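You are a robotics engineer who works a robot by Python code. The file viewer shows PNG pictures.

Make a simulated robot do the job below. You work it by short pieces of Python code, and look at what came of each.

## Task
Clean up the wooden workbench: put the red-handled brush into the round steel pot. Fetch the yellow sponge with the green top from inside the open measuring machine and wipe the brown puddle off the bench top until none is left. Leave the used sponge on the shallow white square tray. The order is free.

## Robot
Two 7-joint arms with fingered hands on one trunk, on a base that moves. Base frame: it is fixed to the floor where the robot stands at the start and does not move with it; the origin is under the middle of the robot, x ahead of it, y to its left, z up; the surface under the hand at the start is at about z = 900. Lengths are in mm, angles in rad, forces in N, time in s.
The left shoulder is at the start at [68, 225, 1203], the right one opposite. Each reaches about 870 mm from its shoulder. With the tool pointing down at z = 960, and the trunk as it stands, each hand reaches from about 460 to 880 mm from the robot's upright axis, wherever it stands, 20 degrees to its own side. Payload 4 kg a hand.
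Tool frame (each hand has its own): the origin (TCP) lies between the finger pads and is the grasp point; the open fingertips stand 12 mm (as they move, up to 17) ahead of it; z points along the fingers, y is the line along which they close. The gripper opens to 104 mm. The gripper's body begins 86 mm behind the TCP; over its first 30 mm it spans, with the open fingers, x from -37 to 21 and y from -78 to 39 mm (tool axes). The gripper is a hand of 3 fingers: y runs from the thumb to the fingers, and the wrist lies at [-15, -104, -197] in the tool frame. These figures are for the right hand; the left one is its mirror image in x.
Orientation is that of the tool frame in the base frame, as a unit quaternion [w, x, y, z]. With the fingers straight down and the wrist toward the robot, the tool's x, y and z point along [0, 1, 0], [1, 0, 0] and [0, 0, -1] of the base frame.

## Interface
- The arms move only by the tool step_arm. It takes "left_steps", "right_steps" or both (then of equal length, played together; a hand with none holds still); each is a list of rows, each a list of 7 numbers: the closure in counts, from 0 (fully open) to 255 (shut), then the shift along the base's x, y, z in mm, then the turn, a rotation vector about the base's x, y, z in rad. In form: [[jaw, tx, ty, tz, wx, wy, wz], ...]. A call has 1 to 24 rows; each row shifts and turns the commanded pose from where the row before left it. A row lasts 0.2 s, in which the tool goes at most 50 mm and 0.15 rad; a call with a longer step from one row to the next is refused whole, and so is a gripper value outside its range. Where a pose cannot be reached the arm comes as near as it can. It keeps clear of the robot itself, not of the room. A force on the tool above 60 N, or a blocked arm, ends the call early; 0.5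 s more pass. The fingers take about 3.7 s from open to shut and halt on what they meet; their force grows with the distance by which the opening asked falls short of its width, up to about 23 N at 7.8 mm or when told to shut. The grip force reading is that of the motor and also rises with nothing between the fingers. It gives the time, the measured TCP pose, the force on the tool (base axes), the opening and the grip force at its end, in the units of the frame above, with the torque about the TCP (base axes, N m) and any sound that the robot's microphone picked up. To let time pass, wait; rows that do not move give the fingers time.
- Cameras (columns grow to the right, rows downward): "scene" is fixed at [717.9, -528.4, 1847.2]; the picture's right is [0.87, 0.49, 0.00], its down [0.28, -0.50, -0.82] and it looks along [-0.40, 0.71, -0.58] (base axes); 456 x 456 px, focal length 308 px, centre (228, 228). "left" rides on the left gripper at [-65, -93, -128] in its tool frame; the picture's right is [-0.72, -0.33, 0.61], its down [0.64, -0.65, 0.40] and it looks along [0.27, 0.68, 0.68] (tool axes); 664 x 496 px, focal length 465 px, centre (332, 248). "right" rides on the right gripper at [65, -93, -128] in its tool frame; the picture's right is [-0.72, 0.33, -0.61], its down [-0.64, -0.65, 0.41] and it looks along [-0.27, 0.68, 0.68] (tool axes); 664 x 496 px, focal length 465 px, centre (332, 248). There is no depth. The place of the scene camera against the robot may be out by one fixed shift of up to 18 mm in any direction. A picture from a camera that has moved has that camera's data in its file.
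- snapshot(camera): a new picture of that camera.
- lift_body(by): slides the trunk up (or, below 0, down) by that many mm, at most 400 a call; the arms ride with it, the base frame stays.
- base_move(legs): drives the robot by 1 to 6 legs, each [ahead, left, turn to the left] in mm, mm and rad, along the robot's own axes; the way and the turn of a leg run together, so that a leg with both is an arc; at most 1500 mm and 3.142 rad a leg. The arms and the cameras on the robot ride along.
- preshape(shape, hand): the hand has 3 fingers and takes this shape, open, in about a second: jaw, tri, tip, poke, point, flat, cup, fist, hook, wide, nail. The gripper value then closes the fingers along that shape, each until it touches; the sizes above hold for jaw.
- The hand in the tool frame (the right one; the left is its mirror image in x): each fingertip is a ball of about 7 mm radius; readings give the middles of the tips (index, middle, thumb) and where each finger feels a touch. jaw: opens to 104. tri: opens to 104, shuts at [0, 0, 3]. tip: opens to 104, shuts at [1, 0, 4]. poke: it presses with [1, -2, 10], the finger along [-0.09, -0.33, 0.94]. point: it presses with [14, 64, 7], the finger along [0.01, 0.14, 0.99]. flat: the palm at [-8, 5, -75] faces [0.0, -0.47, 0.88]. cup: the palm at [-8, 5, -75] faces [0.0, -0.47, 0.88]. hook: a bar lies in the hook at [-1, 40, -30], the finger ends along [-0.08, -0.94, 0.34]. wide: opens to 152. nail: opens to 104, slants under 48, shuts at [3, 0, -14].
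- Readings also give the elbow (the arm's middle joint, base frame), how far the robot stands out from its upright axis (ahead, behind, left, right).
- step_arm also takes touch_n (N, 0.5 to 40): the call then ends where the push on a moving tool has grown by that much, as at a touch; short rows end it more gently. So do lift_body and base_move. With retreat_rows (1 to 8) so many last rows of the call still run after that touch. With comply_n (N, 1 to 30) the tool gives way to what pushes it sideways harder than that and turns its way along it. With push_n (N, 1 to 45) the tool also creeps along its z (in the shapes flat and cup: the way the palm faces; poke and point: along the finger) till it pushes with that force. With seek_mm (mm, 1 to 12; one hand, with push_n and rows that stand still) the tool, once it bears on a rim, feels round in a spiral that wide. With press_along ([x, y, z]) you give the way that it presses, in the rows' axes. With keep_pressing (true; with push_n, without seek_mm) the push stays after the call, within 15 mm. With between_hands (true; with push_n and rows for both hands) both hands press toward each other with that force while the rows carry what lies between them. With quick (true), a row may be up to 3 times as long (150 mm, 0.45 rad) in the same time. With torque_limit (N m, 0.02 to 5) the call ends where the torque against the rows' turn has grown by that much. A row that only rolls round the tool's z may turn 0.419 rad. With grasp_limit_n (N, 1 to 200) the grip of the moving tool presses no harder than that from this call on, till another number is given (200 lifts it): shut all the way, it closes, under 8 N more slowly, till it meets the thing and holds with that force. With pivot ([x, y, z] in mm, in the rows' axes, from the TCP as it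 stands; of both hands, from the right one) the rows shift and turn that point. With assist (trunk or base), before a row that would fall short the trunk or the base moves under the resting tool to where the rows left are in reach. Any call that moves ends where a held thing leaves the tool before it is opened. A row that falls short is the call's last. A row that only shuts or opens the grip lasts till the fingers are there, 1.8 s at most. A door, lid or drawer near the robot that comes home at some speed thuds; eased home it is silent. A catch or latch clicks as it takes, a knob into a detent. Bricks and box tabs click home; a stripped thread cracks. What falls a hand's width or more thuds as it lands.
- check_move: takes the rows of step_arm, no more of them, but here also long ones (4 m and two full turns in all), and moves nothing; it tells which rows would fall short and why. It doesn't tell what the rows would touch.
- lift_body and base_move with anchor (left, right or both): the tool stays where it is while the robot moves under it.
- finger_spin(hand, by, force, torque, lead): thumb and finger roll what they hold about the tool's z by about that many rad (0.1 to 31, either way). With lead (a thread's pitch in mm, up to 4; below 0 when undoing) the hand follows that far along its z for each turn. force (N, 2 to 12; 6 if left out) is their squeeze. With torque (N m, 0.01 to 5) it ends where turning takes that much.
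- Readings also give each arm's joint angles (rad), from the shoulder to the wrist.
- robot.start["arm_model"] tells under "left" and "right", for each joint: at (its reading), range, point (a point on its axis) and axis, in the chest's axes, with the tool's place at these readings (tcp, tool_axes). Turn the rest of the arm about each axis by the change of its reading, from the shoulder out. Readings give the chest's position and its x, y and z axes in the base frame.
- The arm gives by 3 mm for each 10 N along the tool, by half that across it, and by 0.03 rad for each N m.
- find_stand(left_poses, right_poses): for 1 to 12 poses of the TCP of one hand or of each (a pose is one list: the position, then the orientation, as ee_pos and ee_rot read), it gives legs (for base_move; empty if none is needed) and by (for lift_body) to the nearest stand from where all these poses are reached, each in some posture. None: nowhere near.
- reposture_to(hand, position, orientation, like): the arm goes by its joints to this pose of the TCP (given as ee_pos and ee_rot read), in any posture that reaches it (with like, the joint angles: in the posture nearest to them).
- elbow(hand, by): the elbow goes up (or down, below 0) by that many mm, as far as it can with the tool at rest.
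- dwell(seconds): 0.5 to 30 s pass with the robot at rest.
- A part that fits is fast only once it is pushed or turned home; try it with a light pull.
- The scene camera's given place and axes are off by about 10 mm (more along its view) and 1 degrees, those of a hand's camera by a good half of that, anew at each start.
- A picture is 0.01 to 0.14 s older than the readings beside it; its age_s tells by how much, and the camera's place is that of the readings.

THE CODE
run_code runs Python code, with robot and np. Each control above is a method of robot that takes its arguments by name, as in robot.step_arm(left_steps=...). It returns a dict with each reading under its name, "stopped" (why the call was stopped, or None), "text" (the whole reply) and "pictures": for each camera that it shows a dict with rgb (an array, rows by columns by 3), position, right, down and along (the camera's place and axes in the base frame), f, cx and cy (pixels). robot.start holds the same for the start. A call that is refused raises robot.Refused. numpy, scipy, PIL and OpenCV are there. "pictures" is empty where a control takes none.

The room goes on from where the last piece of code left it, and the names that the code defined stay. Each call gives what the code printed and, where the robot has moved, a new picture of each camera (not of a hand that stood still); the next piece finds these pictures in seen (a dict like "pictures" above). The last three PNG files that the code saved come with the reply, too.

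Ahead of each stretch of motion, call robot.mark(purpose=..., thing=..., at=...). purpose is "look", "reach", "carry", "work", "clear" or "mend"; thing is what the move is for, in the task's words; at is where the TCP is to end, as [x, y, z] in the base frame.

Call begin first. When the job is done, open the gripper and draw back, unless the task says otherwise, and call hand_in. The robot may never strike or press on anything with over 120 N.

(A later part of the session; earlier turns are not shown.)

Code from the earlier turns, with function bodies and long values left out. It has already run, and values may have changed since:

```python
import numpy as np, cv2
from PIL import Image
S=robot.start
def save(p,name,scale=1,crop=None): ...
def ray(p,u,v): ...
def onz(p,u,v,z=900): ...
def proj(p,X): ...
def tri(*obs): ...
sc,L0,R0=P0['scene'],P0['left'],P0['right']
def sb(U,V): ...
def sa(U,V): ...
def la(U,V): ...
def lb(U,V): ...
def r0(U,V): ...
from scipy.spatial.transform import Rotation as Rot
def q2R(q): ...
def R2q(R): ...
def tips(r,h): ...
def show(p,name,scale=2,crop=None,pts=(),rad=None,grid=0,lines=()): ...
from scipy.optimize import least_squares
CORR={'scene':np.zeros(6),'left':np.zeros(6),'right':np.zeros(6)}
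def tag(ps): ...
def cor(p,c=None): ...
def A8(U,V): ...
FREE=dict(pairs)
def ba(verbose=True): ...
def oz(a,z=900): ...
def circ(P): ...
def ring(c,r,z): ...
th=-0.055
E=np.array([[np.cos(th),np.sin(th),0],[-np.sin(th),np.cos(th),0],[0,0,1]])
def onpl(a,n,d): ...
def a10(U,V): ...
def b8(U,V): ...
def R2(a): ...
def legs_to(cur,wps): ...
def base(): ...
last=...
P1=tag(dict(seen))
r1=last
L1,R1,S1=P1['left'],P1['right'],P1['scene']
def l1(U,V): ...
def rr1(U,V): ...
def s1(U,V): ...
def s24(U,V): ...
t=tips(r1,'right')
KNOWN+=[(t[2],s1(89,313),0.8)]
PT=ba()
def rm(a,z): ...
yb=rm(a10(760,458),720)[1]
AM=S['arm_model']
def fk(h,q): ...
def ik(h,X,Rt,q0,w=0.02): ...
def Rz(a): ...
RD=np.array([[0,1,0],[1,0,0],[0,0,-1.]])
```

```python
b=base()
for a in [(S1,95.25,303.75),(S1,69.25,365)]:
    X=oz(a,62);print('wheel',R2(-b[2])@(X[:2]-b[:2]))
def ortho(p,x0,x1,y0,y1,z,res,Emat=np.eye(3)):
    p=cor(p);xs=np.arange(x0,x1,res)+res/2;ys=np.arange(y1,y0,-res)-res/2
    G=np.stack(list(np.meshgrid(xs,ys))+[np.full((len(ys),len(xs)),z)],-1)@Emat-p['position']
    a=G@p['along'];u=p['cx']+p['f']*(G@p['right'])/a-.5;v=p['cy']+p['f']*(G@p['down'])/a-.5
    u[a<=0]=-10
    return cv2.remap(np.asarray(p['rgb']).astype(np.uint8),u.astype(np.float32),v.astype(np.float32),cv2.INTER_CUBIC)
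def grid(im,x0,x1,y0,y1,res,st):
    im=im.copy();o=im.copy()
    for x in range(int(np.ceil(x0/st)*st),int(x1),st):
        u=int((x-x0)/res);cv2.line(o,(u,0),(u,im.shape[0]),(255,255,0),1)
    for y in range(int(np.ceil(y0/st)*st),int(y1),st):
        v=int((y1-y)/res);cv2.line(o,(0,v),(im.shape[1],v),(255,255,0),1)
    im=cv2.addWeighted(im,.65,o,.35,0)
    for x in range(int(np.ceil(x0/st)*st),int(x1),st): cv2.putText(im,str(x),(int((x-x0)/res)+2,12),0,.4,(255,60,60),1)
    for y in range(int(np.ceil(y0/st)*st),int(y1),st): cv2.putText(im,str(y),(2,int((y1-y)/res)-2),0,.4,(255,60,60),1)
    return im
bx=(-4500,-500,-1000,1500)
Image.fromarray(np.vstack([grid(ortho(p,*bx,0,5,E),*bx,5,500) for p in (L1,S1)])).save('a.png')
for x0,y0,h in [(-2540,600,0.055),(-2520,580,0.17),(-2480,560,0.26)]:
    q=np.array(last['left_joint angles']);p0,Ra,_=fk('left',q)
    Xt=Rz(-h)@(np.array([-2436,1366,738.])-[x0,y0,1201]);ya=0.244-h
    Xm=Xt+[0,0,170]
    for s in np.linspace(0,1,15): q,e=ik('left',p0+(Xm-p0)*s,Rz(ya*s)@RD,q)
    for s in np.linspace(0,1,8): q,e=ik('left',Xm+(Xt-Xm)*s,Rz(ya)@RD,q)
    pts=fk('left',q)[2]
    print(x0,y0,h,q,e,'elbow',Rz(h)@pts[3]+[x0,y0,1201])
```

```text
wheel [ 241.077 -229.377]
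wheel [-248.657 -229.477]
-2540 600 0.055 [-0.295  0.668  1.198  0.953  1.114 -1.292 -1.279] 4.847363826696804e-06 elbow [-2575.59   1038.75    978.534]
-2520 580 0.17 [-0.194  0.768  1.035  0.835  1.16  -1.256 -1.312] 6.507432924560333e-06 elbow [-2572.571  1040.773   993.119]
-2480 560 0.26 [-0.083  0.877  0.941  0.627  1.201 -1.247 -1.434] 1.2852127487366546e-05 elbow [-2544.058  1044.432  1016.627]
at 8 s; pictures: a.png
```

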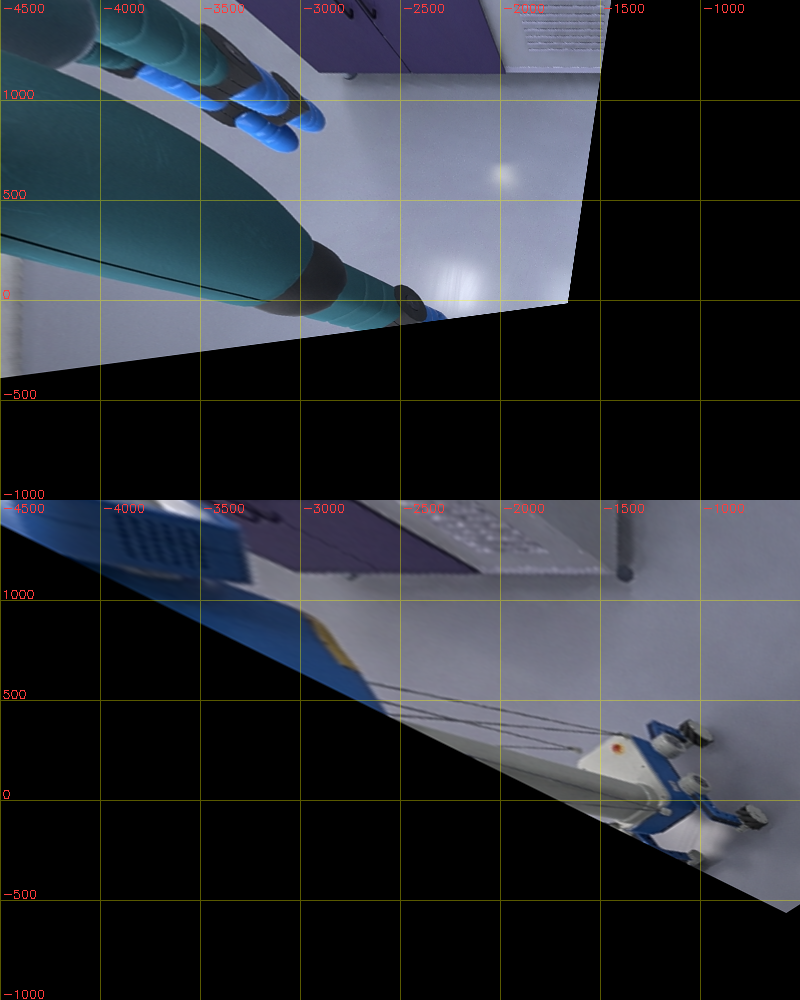

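```python
def room2base(x,y,h):
    p=E.T@np.array([x,y,0.]);return (p[0],p[1],h+th)
def sim(cur,legs,body,n=6):
    c=np.array(cur,float)
    for L in legs:
        for k in range(n):
            ph=L[2]/n;c[:2]+=R2(c[2]+ph/2)@np.array(L[:2])/n;c[2]+=ph
            print((E[:2,:2]@c[:2]).round(),round(c[2]-th,2),[(E[:2,:2]@(c[:2]+R2(c[2])@np.array(p))).round().tolist() for p in body])
legs=legs_to(base(),[room2base(-2100,230,1.45)])
sim(base(),legs,[(637,26),(420,560),(400,-330)])
last=robot.base_move(legs=legs);print(last['stopped'],base(),last['stands out'])
```

```text
[-1186.   -24.] 2.04 [[-1499.0, 531.0], [-1876.0, 94.0], [-1074.0, 482.0]]
[-1378.   -18.] 1.93 [[-1624.0, 570.0], [-2049.0, 182.0], [-1208.0, 472.0]]
[-1569.    11.] 1.81 [[-1743.0, 625.0], [-2211.0, 289.0], [-1341.0, 477.0]]
[-1754.    63.] 1.69 [[-1854.0, 693.0], [-2359.0, 415.0], [-1473.0, 499.0]]
[-1932.   136.] 1.57 [[-1957.0, 773.0], [-2492.0, 557.0], [-1602.0, 536.0]]
[-2101.   230.] 1.45 [[-2050.0, 866.0], [-2606.0, 715.0], [-1725.0, 587.0]]
None [-2092.5     353.6       1.391] [636.0, 349.0, 615.0, 342.0]
at 14 s; pictures: scene, right, left
```

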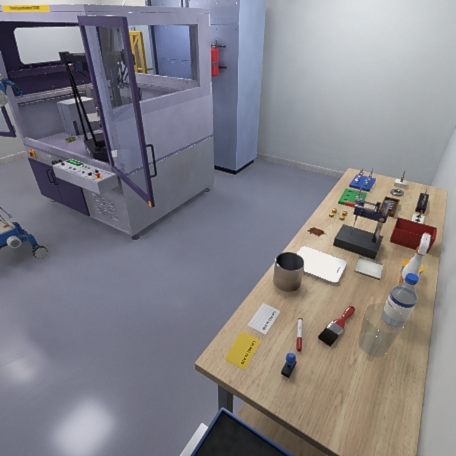

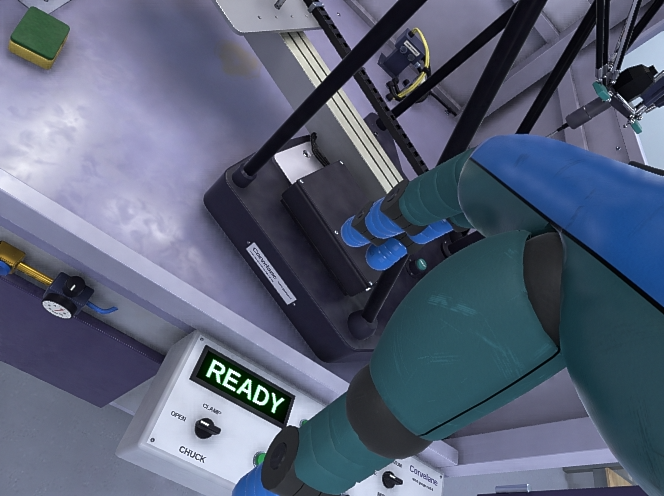

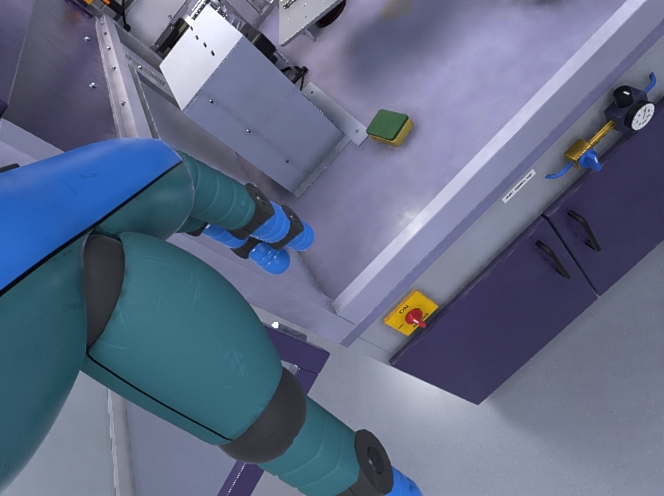

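```python
P2=tag(dict(seen));r2=last;L2,R2p=P2['left'],P2['right']
save(L2,'a.png',12,(350,90,430,165))
save(R2p,'b.png',12,(0,0,85,80))
save(L2,'c.png',3,(100,0,480,370))
```

```text
at 14 s; pictures: a.png, b.png, c.png
```

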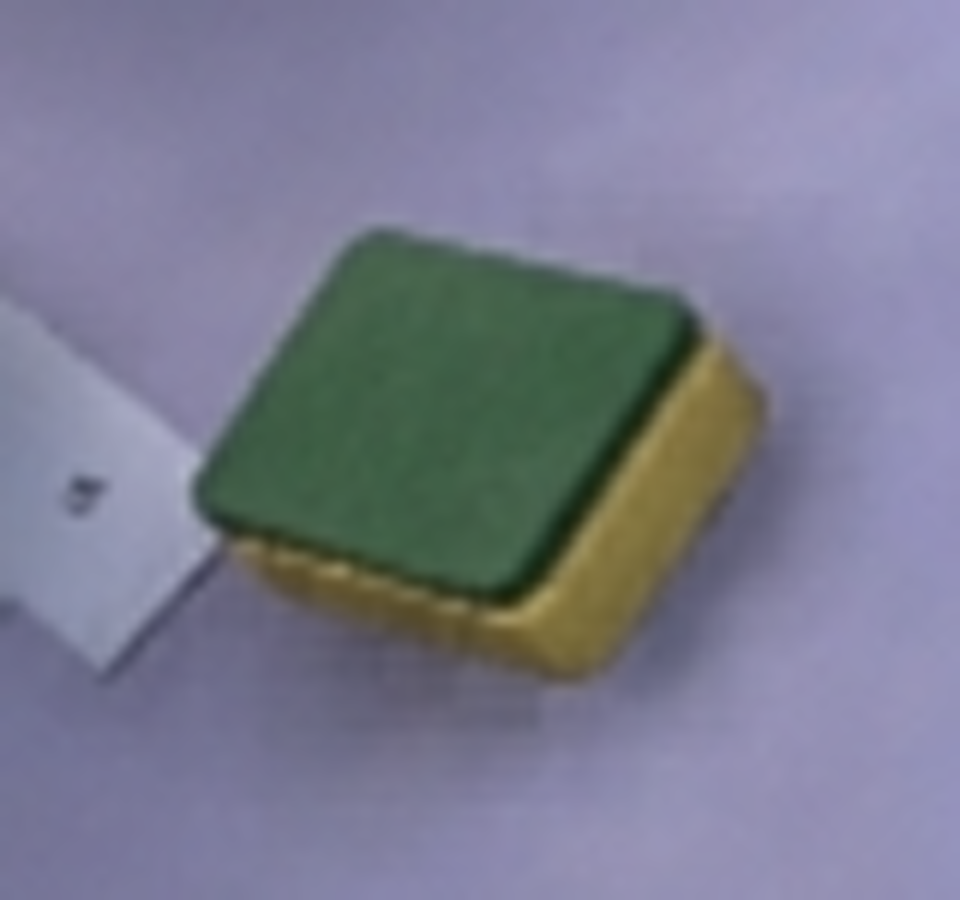

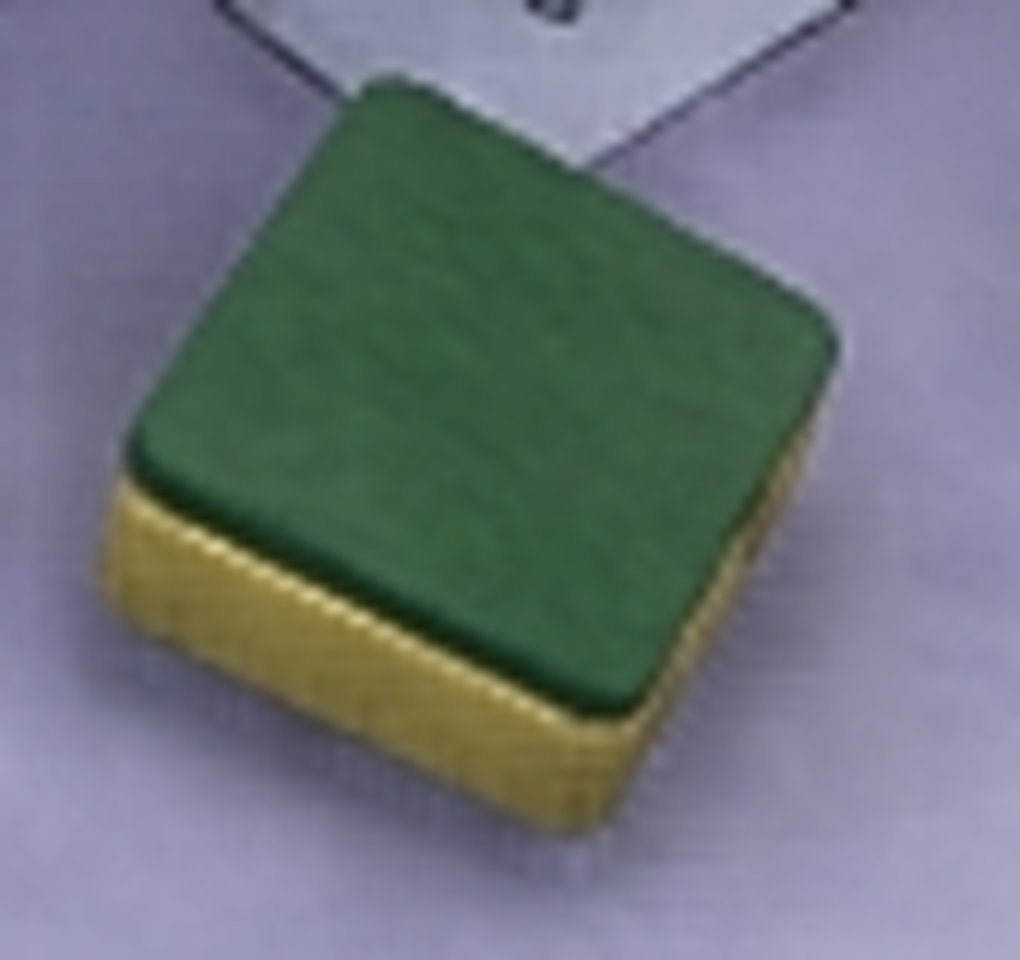

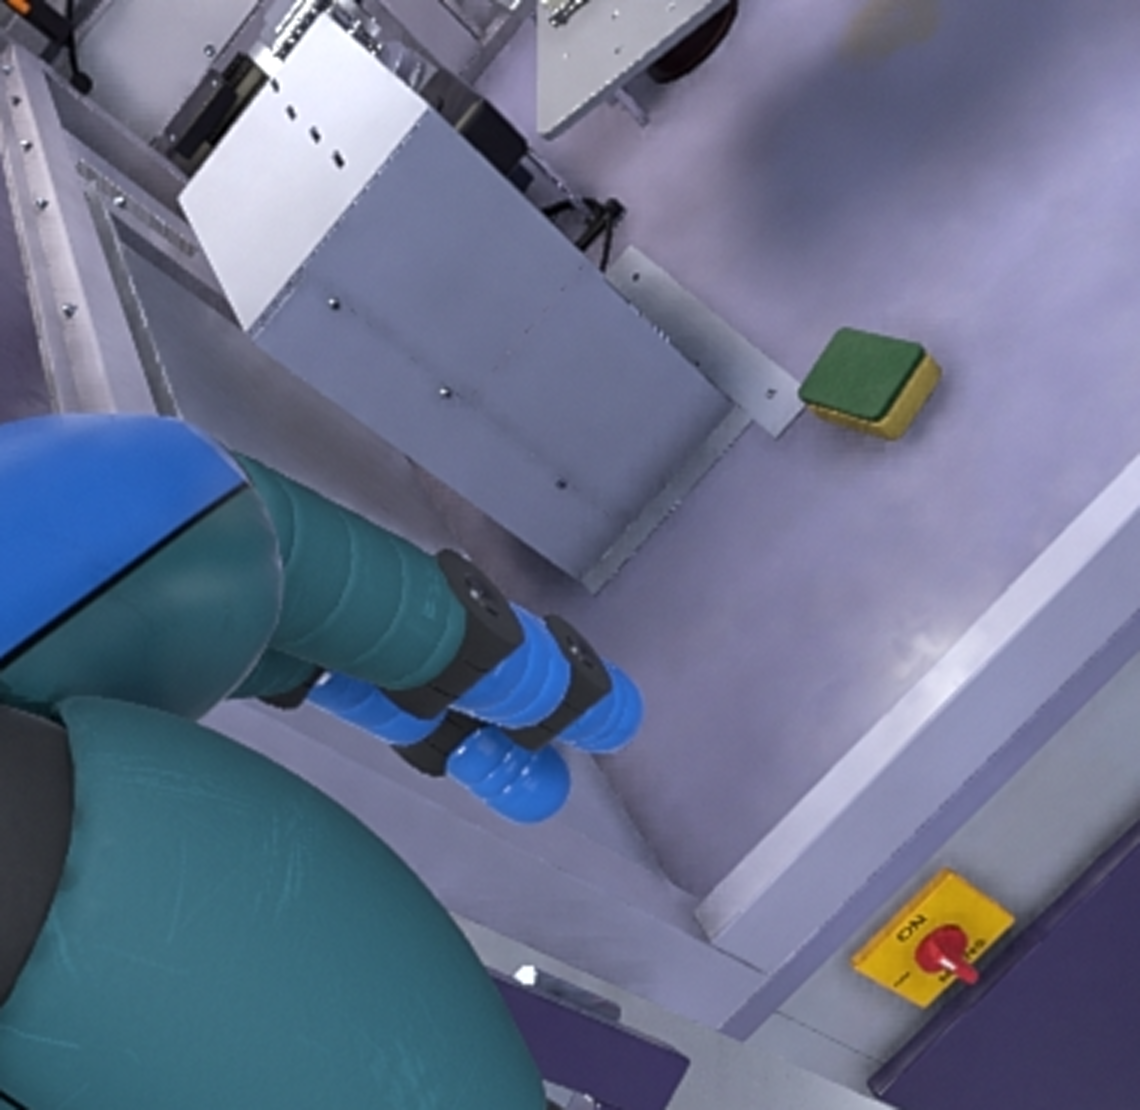

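```python
def l2(U,V): return (L2,350+U/12,90+V/12)
def l2c(U,V): return (L2,100+U/3,V/3)
def rr2(U,V): return (R2p,U/12,V/12)
FREE.update({
'sp FL':(l2(180,505),rr2(375,52)),
'sp FR':(l2(362,218),rr2(858,322)),
'sp NR':(l2(702,297),rr2(632,705)),
'sp NL':(l2(508,602),rr2(122,448)),
'screw':(l2(85,493),rr2(553,8)),
'cab tl':FREE['cab tl']+(l2c(870,1090),),
'cab bl':FREE['cab bl']+((L2,477.5,405),),
'cab bm':FREE['cab bm']+((L2,599,297),),
'gauge':FREE['gauge']+((L2,642.5,117),(R2p,58,309)),
'rod left foot':FREE['rod left foot']+((R2p,243,178),),
})
PT=ba(False);print(CORR)
for n in ['sp FL','sp FR','sp NR','sp NL','screw','cab tl','cab bl','cab bm','gauge','rod left foot']: print(n,PT[n].round(1),(E@PT[n]).round(),[np.round(proj(cor(p),PT[n])-[u,v],1).tolist() for p,u,v in FREE[n]])
C=np.array([PT[n] for n in ['sp FL','sp FR','sp NR','sp NL']]);spc=C.mean(0)
sx=(C[1]+C[2]-C[0]-C[3])/2;sy=(C[0]+C[1]-C[2]-C[3])/2
print(spc,np.linalg.norm(sx),np.linalg.norm(sy),np.arctan2(sx[1],sx[0]),np.arctan2(-sy[0],sy[1]))
def box(c,yaw,a,b,z0,z1):
    P=[np.array(c[:2])+R2(yaw)@np.array([i*a/2,j*b/2]) for i,j in [(1,1),(1,-1),(-1,-1),(-1,1),(1,1)]]
    return [[np.r_[p,z] for p in P] for z in (z0,z1)]+[[np.r_[p,z0],np.r_[p,z1]] for p in P]
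yaw=(np.arctan2(sx[1],sx[0])+np.arctan2(-sy[0],sy[1]))/2
B=box(spc,yaw,np.linalg.norm(sx),np.linalg.norm(sy),spc[2]-34,spc[2])
show(cor(L2),'a.png',10,(350,90,430,165),lines=B);show(cor(R2p),'b.png',10,(0,0,85,80),lines=B)
zf=PT['screw'][2]-4
print('box foot',rm(l2c(735,403),zf),rm(l2c(582,580),zf));yb=rm(l2c(735,403),zf)[1]
print([(E@onpl(a,E[1],yb)).round() for a in (l2c(428,108),l2c(250,335))])
```

```text
{'scene': array([-2.069, -5.198, 13.638,  0.01 ,  0.006,  0.   ]), 'left': array([ 2.405, -0.492, -2.747,  0.01 ,  0.004,  0.001]), 'right': array([ 0.312, -0.69 , -4.285, -0.002,  0.002,  0.004])}
sp FL [-2399.6  1548.7   750.5] [-2481.  1414.   750.] [[-0.1, -0.1], [-0.0, 0.1]]
sp FR [-2336.2  1562.4   749.8] [-2419.  1432.   750.] [[0.3, 0.1], [0.1, -0.2]]
sp NR [-2318.6  1471.    750.2] [-2396.  1341.   750.] [[0.0, 0.0], [0.0, -0.0]]
sp NL [-2381.1  1459.8   748. ] [-2458.  1327.   748.] [[-0.1, -0.0], [-0.0, 0.0]]
screw [-2403.3  1610.1   722.2] [-2488.  1476.   722.] [[0.6, 0.2], [0.2, -0.4]]
cab tl [-2740.   1214.9   553.5] [-2803.  1062.   554.] [[0.1, -0.5], [0.5, -0.5], [0.2, 0.6]]
cab bl [-2737.8  1204.5   109.1] [-2800.  1052.   109.] [[-0.3, -0.2], [-0.1, 0.4], [0.0, -0.1]]
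cab bm [-2310.   1174.3   114.6] [-2371.  1046.   115.] [[-0.2, -0.2], [0.2, -0.7], [0.4, 0.6], [0.3, 0.1]]
gauge [-2096.3  1135.5   628.7] [-2156.  1019.   629.] [[0.1, -0.3], [0.7, 0.1], [0.6, 0.2], [-0.4, -0.4]]
rod left foot [-1960.5  1414.2   830.7] [-2035.  1304.   831.] [[-0.8, 0.1], [0.0, -0.1], [0.3, -0.3]]
[-2358.878  1510.478   749.636] 64.17093854297524 91.97525912971719 0.19521379804997077 0.19769684713862548
box foot [-2513.  1512.   718.] [-2707.  1506.   718.]
[array([-2515.,  1512.,  1058.]), array([-2708.,  1512.,  1056.])]
at 14 s; pictures: a.png, b.png
```

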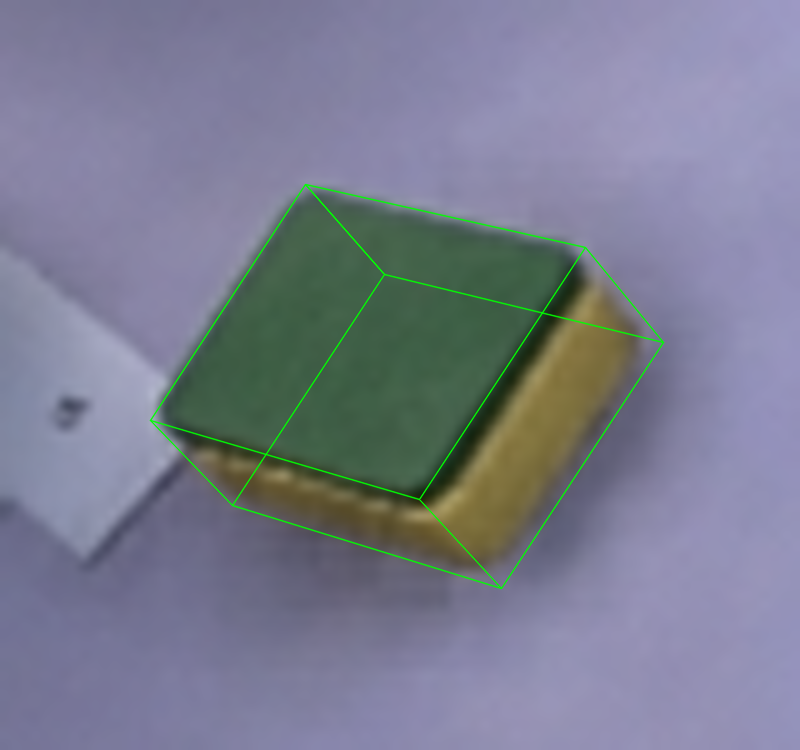

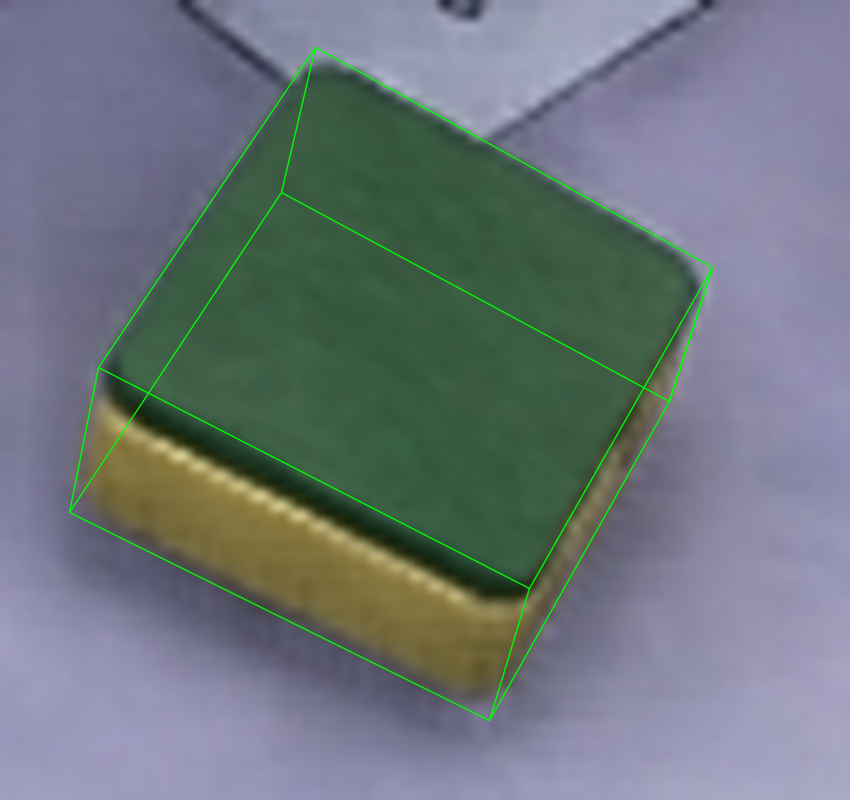

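```python
legs=legs_to(base(),[room2base(-2480,330,0.45),room2base(-2530,655,0.15)])
sim(base(),legs,[(637,26),(420,560),(20,600),(305,240)],4)
robot.mark(purpose='reach',thing='yellow sponge with the green top',at=[-2359,1510,740])
last=robot.base_move(legs=legs);print(last['text'])
```

```text
[-2208.   225.] 1.2 [[-1999.0, 828.0], [-2576.0, 821.0], [-2759.0, 463.0], [-2320.0, 597.0]]
[-2307.   237.] 0.95 [[-1956.0, 769.0], [-2516.0, 905.0], [-2782.0, 603.0], [-2324.0, 625.0]]
[-2400.   273.] 0.7 [[-1929.0, 702.0], [-2438.0, 972.0], [-2770.0, 745.0], [-2321.0, 653.0]]
[-2481.   330.] 0.45 [[-1919.0, 631.0], [-2346.0, 1017.0], [-2724.0, 879.0], [-2311.0, 679.0]]
[-2503.   410.] 0.37 [[-1919.0, 667.0], [-2317.0, 1085.0], [-2704.0, 975.0], [-2307.0, 745.0]]
[-2518.   491.] 0.3 [[-1917.0, 704.0], [-2282.0, 1150.0], [-2676.0, 1070.0], [-2298.0, 810.0]]
[-2528.   573.] 0.22 [[-1913.0, 740.0], [-2243.0, 1212.0], [-2642.0, 1162.0], [-2284.0, 875.0]]
[-2531.   655.] 0.15 [[-1905.0, 776.0], [-2199.0, 1272.0], [-2601.0, 1252.0], [-2265.0, 938.0]]
time_s: 19.1
left_ee_pos: [-2213.8, 1355.3, 1272.2]
left_ee_rot: [-0.002, 0.665, 0.747, 0.0]
left_wrist_force: [1.0, -0.3, -0.2]
left_wrist_torque: [-0.03, 0.0, -0.03]
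left_gripper_width: 103.9
left_finger_force: 0.0
left_shape: jaw
left_fingertips: [[-6.4, 57.3, 3.4], [10.8, 58.9, 3.3], [-0.1, -59.6, 2.1]]
left_joint angles: [-0.119, 1.478, 1.124, 1.777, 1.599, -1.937, 0.108]
left_elbow: [-2491.6, 1339.8, 1201.2]
right_ee_pos: [-1940.6, 876.5, 1314.1]
right_ee_rot: [-0.001, 0.664, 0.747, 0.0]
right_wrist_force: [-0.3, 0.1, -0.2]
right_wrist_torque: [0.01, 0.01, 0.02]
right_gripper_width: 103.8
right_finger_force: 0.1
right_shape: jaw
right_fingertips: [[5.6, 58.5, 2.9], [-10.9, 58.5, 3.6], [0.0, -58.8, 1.5]]
right_joint angles: [1.941, 0.695, -1.019, 1.487, -1.765, 1.763, -1.965]
right_elbow: [-2096.0, 560.7, 1376.8]
trunk travel left (down, up): [-618.0, 322.0]
robot x, y, heading: [-2496.5, 790.5, 0.115]
stands out: [636.0, 340.0, 613.0, 345.0]
chest position: [-2493.8, 790.8, 1202.0]
chest axes: [[0.9931, 0.1173, -0.0015], [-0.1173, 0.9931, -0.0001], [0.0015, 0.0002, 1.0]]
at 19 s; pictures: scene, right, left
```

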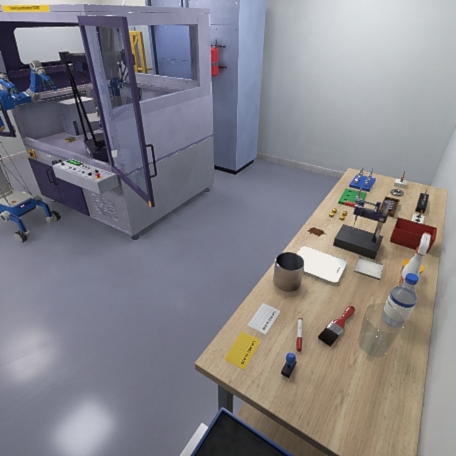

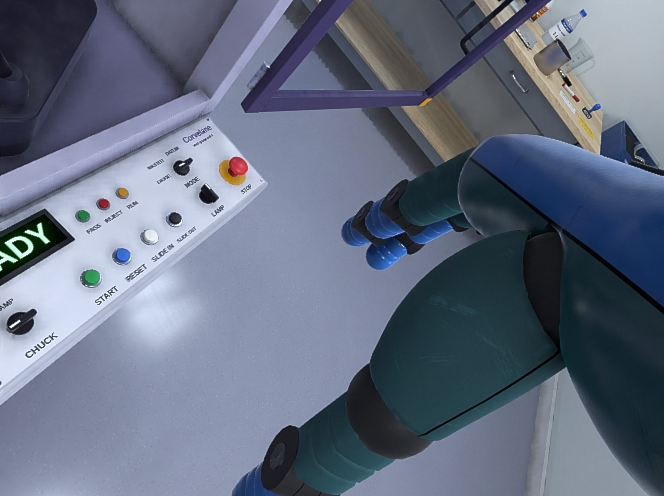

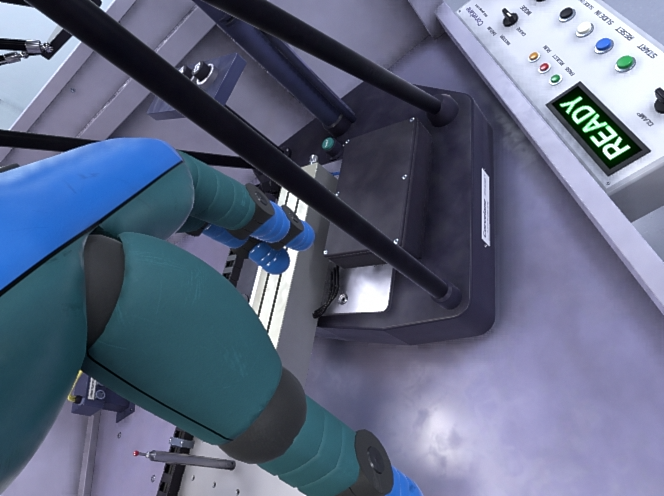

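```python
from scipy.interpolate import PchipInterpolator, CubicSpline
from scipy.spatial.transform import Slerp
def pose(h): return np.array(last[h+'_ee_pos'],float),q2R(last[h+'_ee_rot'])
def plan(h,wps,jaw,v=42,w=0.125,jaw0=None,start=None,ease=True,nmin=2):
    p0,R0_=start if start is not None else pose(h)
    Ps=[p0];Rs=[R0_]
    for p,R in wps: Ps.append(np.array(p,float));Rs.append(Rs[-1] if R is None else R)
    d=[max(np.linalg.norm(Ps[i+1]-Ps[i])/v,Rot.from_matrix(Rs[i+1]@Rs[i].T).magnitude()/w,1e-3) for i in range(len(wps))]
    s=np.r_[0,np.cumsum(d)];fp=PchipInterpolator(s,np.array(Ps));fr=Slerp(s,Rot.from_matrix(np.array(Rs)))
    n=max(nmin,int(np.ceil(s[-1]+(1.6 if ease else 0))));k=np.ones(n)
    if ease:
        k=np.minimum(1,np.minimum(np.arange(n)+1,n-np.arange(n))*0.4)
    t=np.clip(np.r_[0,np.cumsum(k)]/k.sum()*s[-1],0,s[-1]);P=fp(t);R=fr(t)
    J=np.linspace(jaw if jaw0 is None else jaw0,jaw,n+1)[1:]
    return [[float(round(J[i]))]+(P[i+1]-P[i]).tolist()+(R[i+1]*R[i].inv()).as_rotvec().tolist() for i in range(n)]
def rep(h):
    print('stopped',last['stopped'],'t',last['time_s'])
    print({k:v for k,v in last.items() if k.startswith(h) or not(k.startswith(('left','right')) or k in('text','pictures','stopped','time_s','chest axes','arm_model'))})
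def go(h,rows,**kw):
    global last
    last=robot.step_arm(**{h+'_steps':rows},**kw);rep(h);return last
def chk(h,rows):
    r=robot.check_move(**{h+'_steps':rows});print(r['text']);return r
P3=tag(dict(seen))
RS=Rz(yaw)@RD
rows=plan('left',[([spc[0],spc[1],830],RS)],0)
r=chk('left',rows+[[0,0,0,-92,0,0,0]]);print({k:v for k,v in r.items() if k!='text'},len(rows))
```

```text
every row is in reach
left fingertips at the last pose, as now bent (base frame): [[-2302.0, 1519.0, 735.0], [-2304.0, 1536.0, 734.0], [-2418.0, 1502.0, 736.0]]
{'stopped': None, 'every row is in reach': '', 'left fingertips at the last pose, as now bent (base frame)': [[-2302.0, 1519.0, 735.0], [-2304.0, 1536.0, 734.0], [-2418.0, 1502.0, 736.0]], 'pictures': {}} 14
at 19 s; pictures: scene
```

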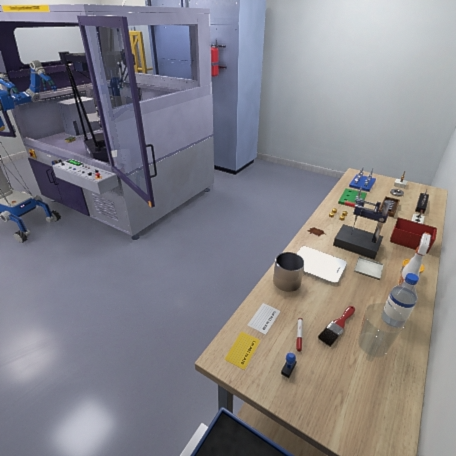

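```python
go('left',rows)
L4=robot.snapshot(camera='left')['pictures']['left'];L4['cam']='left';r4=last
show(cor(L4),'a.png',3,(330,230,664,496),lines=box(spc,yaw,64,92,spc[2]-32,spc[2]))
```

```text
stopped None t 22.3
{'left_ee_pos': [-2360.8, 1514.8, 827.2], 'left_ee_rot': [0.001, 0.636, 0.772, -0.003], 'left_wrist_force': [-0.3, 0.0, -0.6], 'left_wrist_torque': [-0.02, -0.01, 0.01], 'left_gripper_width': 103.9, 'left_finger_force': 0.2, 'left_shape': 'jaw', 'left_fingertips': [[-6.4, 57.3, 3.4], [10.8, 58.9, 3.3], [-0.1, -59.6, 2.1]], 'left_joint angles': [-0.51, 0.702, 0.958, 1.452, 1.311, -1.286, -0.88], 'left_elbow': [-2610.4, 1220.4, 1002.5], "left joints allow a turn about the tool's z of": [2.269, -4.538], 'trunk travel left (down, up)': [-618.0, 322.0], 'robot x, y, heading': [-2496.6, 790.7, 0.117], 'stands out': [637.0, 341.0, 766.0, 340.0], 'chest position': [-2493.3, 792.3, 1201.7]}
at 22 s; pictures: scene, right, left, a.png
```

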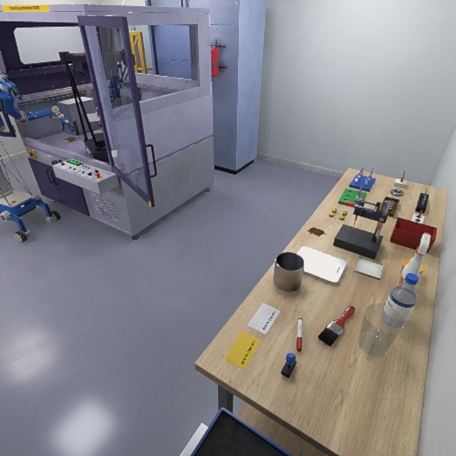

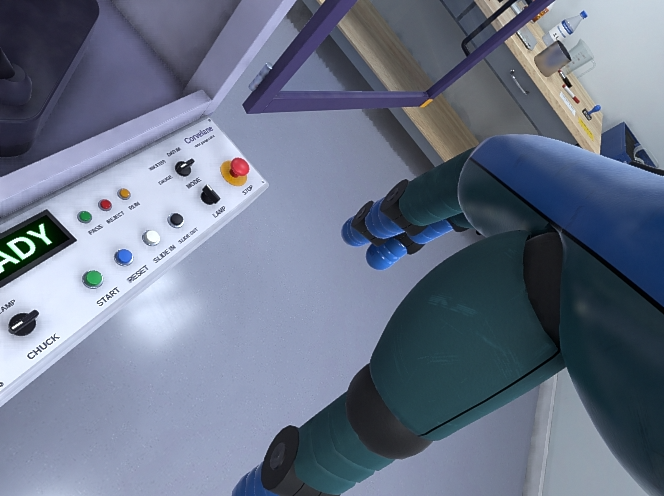

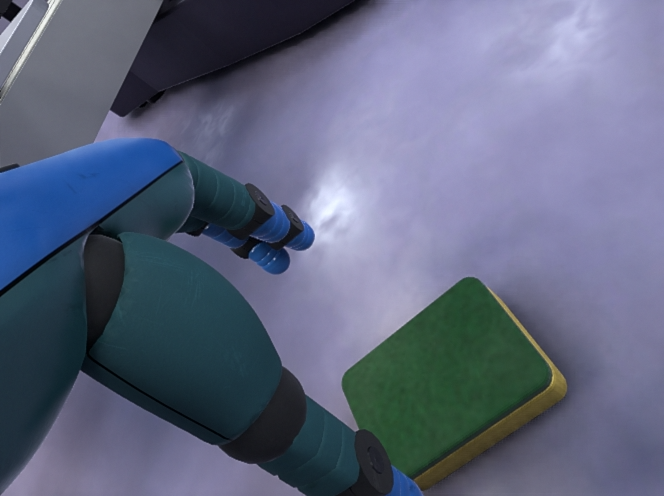

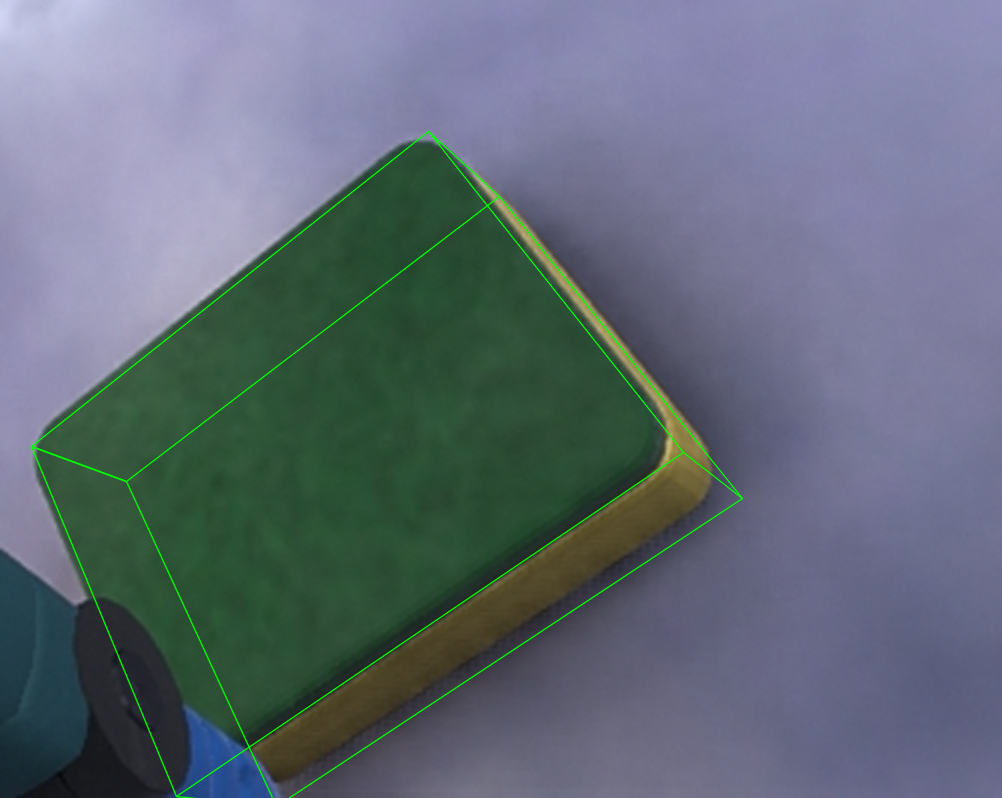

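```python
print('post',E@PT['sill left'],rm(l2c(697,915),PT['sill left'][2]),rm(l2c(715,945),PT['sill left'][2]),'elbow',E@np.array(last['left_elbow']))
G=np.array([spc[0]+1,spc[1]-0.5,743])
go('left',plan('left',[(G,RS)],35,v=28,jaw0=0))
print('elbow',E@np.array(last['left_elbow']))
if last['stopped'] is None and np.linalg.norm(pose('left')[0]-G)<5:
    go('left',[[125,0,0,0,0,0,0]])
```

```text
post [-2762.78   1091.212   776.237] [-2761.  1099.   776.] [-2762.  1072.   776.] elbow [-2673.541  1075.055  1002.5  ]
stopped None t 24.4
{'left_ee_pos': [-2357.9, 1508.7, 745.8], 'left_ee_rot': [0.002, 0.632, 0.775, 0.001], 'left_wrist_force': [0.3, -0.1, -0.7], 'left_wrist_torque': [-0.01, -0.02, -0.03], 'left_gripper_width': 93.1, 'left_finger_force': 0.1, 'left_shape': 'jaw', 'left_fingertips': [[-6.2, 48.7, 6.6], [11.0, 52.3, 4.9], [0.4, -52.4, 3.1]], 'left_joint angles': [-0.436, 0.625, 0.88, 1.302, 1.272, -1.159, -1.028], 'left_elbow': [-2592.8, 1206.4, 977.5], "left joints allow a turn about the tool's z of": [1.222, -4.014], 'trunk travel left (down, up)': [-618.0, 322.0], 'robot x, y, heading': [-2496.6, 790.7, 0.117], 'stands out': [637.0, 341.0, 757.0, 340.0], 'chest position': [-2493.2, 792.1, 1201.7]}
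elbow [-2655.198  1062.044   977.5  ]
stopped None t 26.5
{'left_ee_pos': [-2357.7, 1508.7, 746.0], 'left_ee_rot': [0.002, 0.632, 0.775, 0.001], 'left_wrist_force': [0.2, 0.7, 0.5], 'left_mean force': [0.03, 0.15, 0.07], 'left_wrist_torque': [0.0, -0.03, 0.0], 'left_gripper_width': 37.6, 'left_finger_force': 3.9, 'left_shape': 'jaw', 'left_fingertips': [[-5.6, 22.3, 2.4], [10.2, 25.5, 3.4], [0.2, -27.1, 3.1]], 'left_joint angles': [-0.436, 0.625, 0.88, 1.302, 1.274, -1.159, -1.028], 'left_elbow': [-2592.8, 1206.4, 977.5], "left joints allow a turn about the tool's z of": [1.222, -4.014], 'trunk travel left (down, up)': [-618.0, 322.0], 'robot x, y, heading': [-2496.6, 790.7, 0.117], 'stands out': [637.0, 341.0, 757.0, 340.0], 'chest position': [-2493.2, 792.0, 1201.7]}
at 27 s; pictures: scene, left
```

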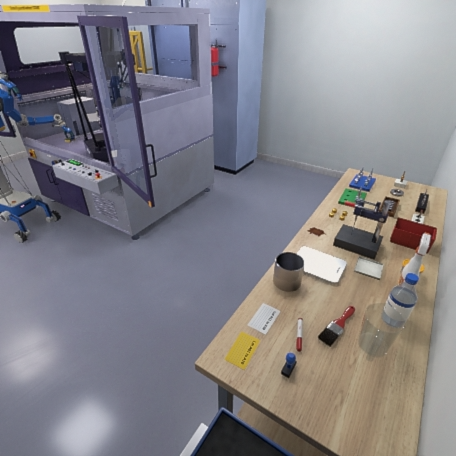

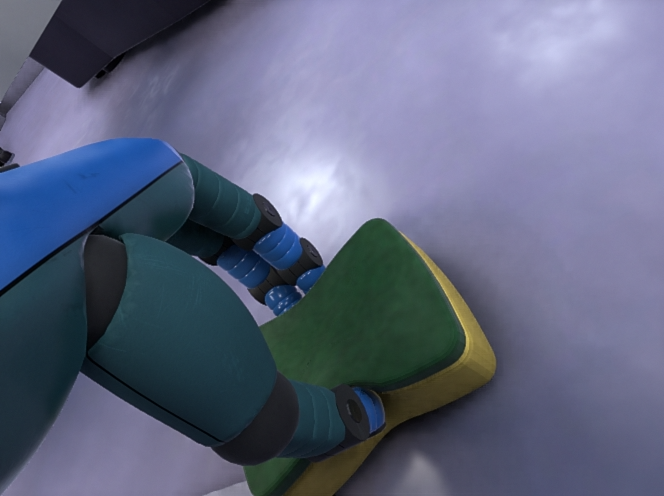

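```python
print(last['text'])
L5=tag(dict(seen))['left'];r5=last
show(cor(L5),'a.png',4,(220,190,520,496),pts=tips(last,'left'),rad=7,lines=box(spc,yaw,64,92,spc[2]-30,spc[2]+1))
```

```text
time_s: 26.5
left_ee_pos: [-2357.7, 1508.7, 746.0]
left_ee_rot: [0.002, 0.632, 0.775, 0.001]
left_wrist_force: [0.2, 0.7, 0.5]
left_mean force: [0.03, 0.15, 0.07]
left_wrist_torque: [0.0, -0.03, 0.0]
left_gripper_width: 37.6
left_finger_force: 3.9
left_shape: jaw
left_fingertips: [[-5.6, 22.3, 2.4], [10.2, 25.5, 3.4], [0.2, -27.1, 3.1]]
left_joint angles: [-0.436, 0.625, 0.88, 1.302, 1.274, -1.159, -1.028]
left_elbow: [-2592.8, 1206.4, 977.5]
right_ee_pos: [-1941.7, 880.6, 1313.1]
right_ee_rot: [0.0, 0.664, 0.747, -0.001]
right_wrist_force: [0.6, 0.3, -1.1]
right_mean force: [-0.13, 0.16, 0.08]
right_wrist_torque: [0.0, -0.01, -0.02]
right_gripper_width: 103.8
right_finger_force: 0.1
right_shape: jaw
right_fingertips: [[5.6, 58.5, 2.9], [-10.9, 58.5, 3.6], [0.0, -58.8, 1.5]]
right_joint angles: [1.944, 0.686, -1.023, 1.48, -1.766, 1.763, -1.965]
right_elbow: [-2097.2, 565.2, 1379.1]
left joints allow a turn about the tool's z of: [1.222, -4.014]
trunk travel left (down, up): [-618.0, 322.0]
robot x, y, heading: [-2496.6, 790.7, 0.117]
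stands out: [637.0, 341.0, 757.0, 340.0]
chest position: [-2493.2, 792.0, 1201.7]
chest axes: [[0.9931, 0.1176, -0.0016], [-0.1176, 0.9931, -0.002], [0.0013, 0.0021, 1.0]]
at 27 s; pictures: a.png
```

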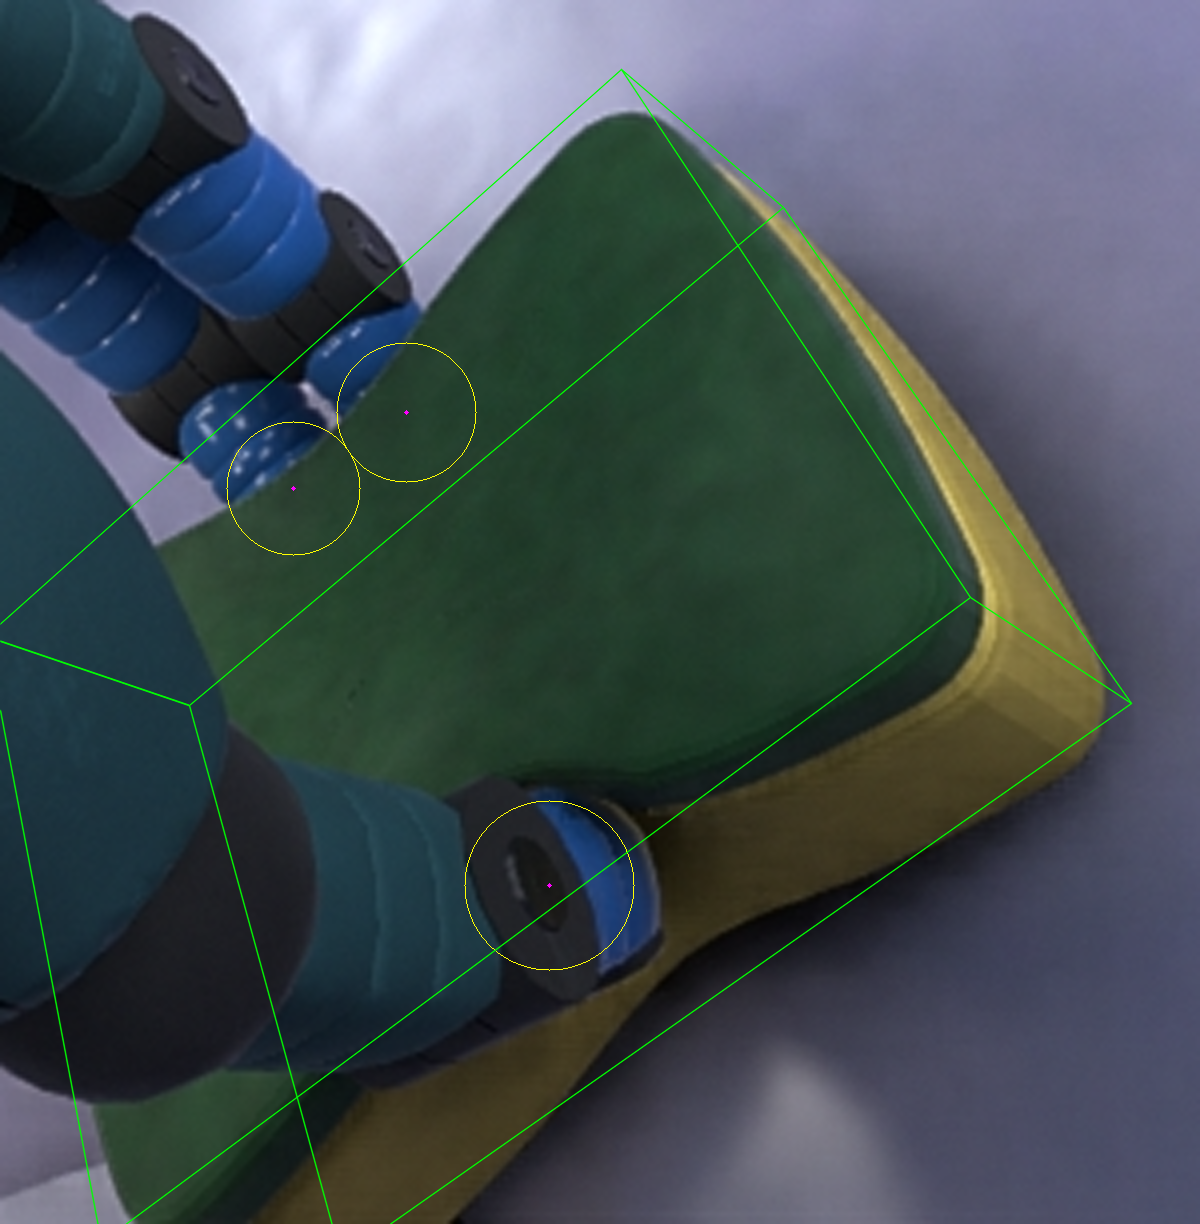

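```python
b=base();cp=np.r_[b[:2]+R2(b[2])@[390,430],1120]
p,R=pose('left')
robot.mark(purpose='carry',thing='yellow sponge with the green top',at=[470,875,930])
JL=125
rows=plan('left',[(p+[8,-3,45],None),(cp,Rz(b[2])@RD)],JL,v=38)
r=chk('left',rows)
if 'every row is in reach' in r: go('left',rows)
```

```text
every row is in reach
left fingertips at the last pose, as now bent (base frame): [[-2135.0, 1260.0, 1116.0], [-2136.0, 1277.0, 1116.0], [-2189.0, 1259.0, 1117.0]]
stopped None t 30.3
{'left_ee_pos': [-2157.9, 1263.2, 1119.9], 'left_ee_rot': [-0.002, 0.665, 0.747, 0.002], 'left_wrist_force': [1.1, -0.2, -0.4], 'left_wrist_torque': [-0.01, 0.01, 0.02], 'left_gripper_width': 40.4, 'left_finger_force': 0.6, 'left_shape': 'jaw', 'left_fingertips': [[-6.2, 25.1, 4.9], [10.2, 25.5, 3.4], [0.7, -34.3, 3.0]], 'left_joint angles': [-0.271, 1.269, 0.843, 2.251, 1.421, -1.599, 0.384], 'left_elbow': [-2518.0, 1329.0, 1129.3], "left joints allow a turn about the tool's z of": [2.269, -2.793], 'trunk travel left (down, up)': [-618.0, 322.0], 'robot x, y, heading': [-2496.6, 790.7, 0.117], 'stands out': [637.0, 340.0, 607.0, 340.0], 'chest position': [-2492.8, 792.4, 1202.0]}
at 30 s; pictures: scene, left
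```

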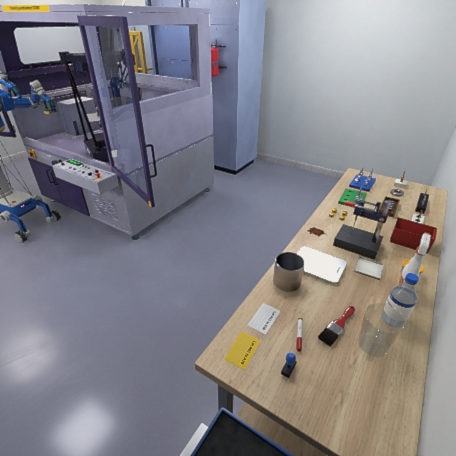

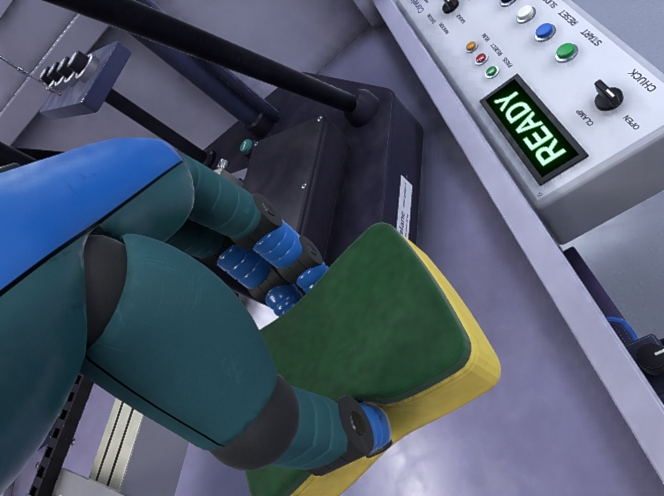

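```python
JL=165
go('left',[[JL,0,0,0,0,0,0]]*2,grasp_limit_n=10)
```

```text
stopped None t 31.4
{'left_ee_pos': [-2158.0, 1263.7, 1119.6], 'left_ee_rot': [-0.001, 0.665, 0.747, 0.002], 'left_wrist_force': [0.2, -0.7, -0.6], 'left_mean force': [-0.08, -0.26, 0.08], 'left_wrist_torque': [-0.01, 0.02, -0.01], 'left_gripper_width': 33.8, 'left_finger_force': 1.4, 'left_shape': 'jaw', 'left_fingertips': [[-6.2, 23.5, 3.4], [10.9, 23.1, 3.9], [-0.5, -31.0, 4.1]], 'left_joint angles': [-0.271, 1.265, 0.843, 2.251, 1.421, -1.599, 0.382], 'left_elbow': [-2519.3, 1328.1, 1131.0], "left joints allow a turn about the tool's z of": [2.269, -2.793], 'trunk travel left (down, up)': [-618.0, 322.0], 'robot x, y, heading': [-2496.6, 790.7, 0.117], 'stands out': [637.0, 340.0, 607.0, 340.0], 'chest position': [-2492.8, 792.6, 1202.0]}
at 31 s; pictures: scene, left
```

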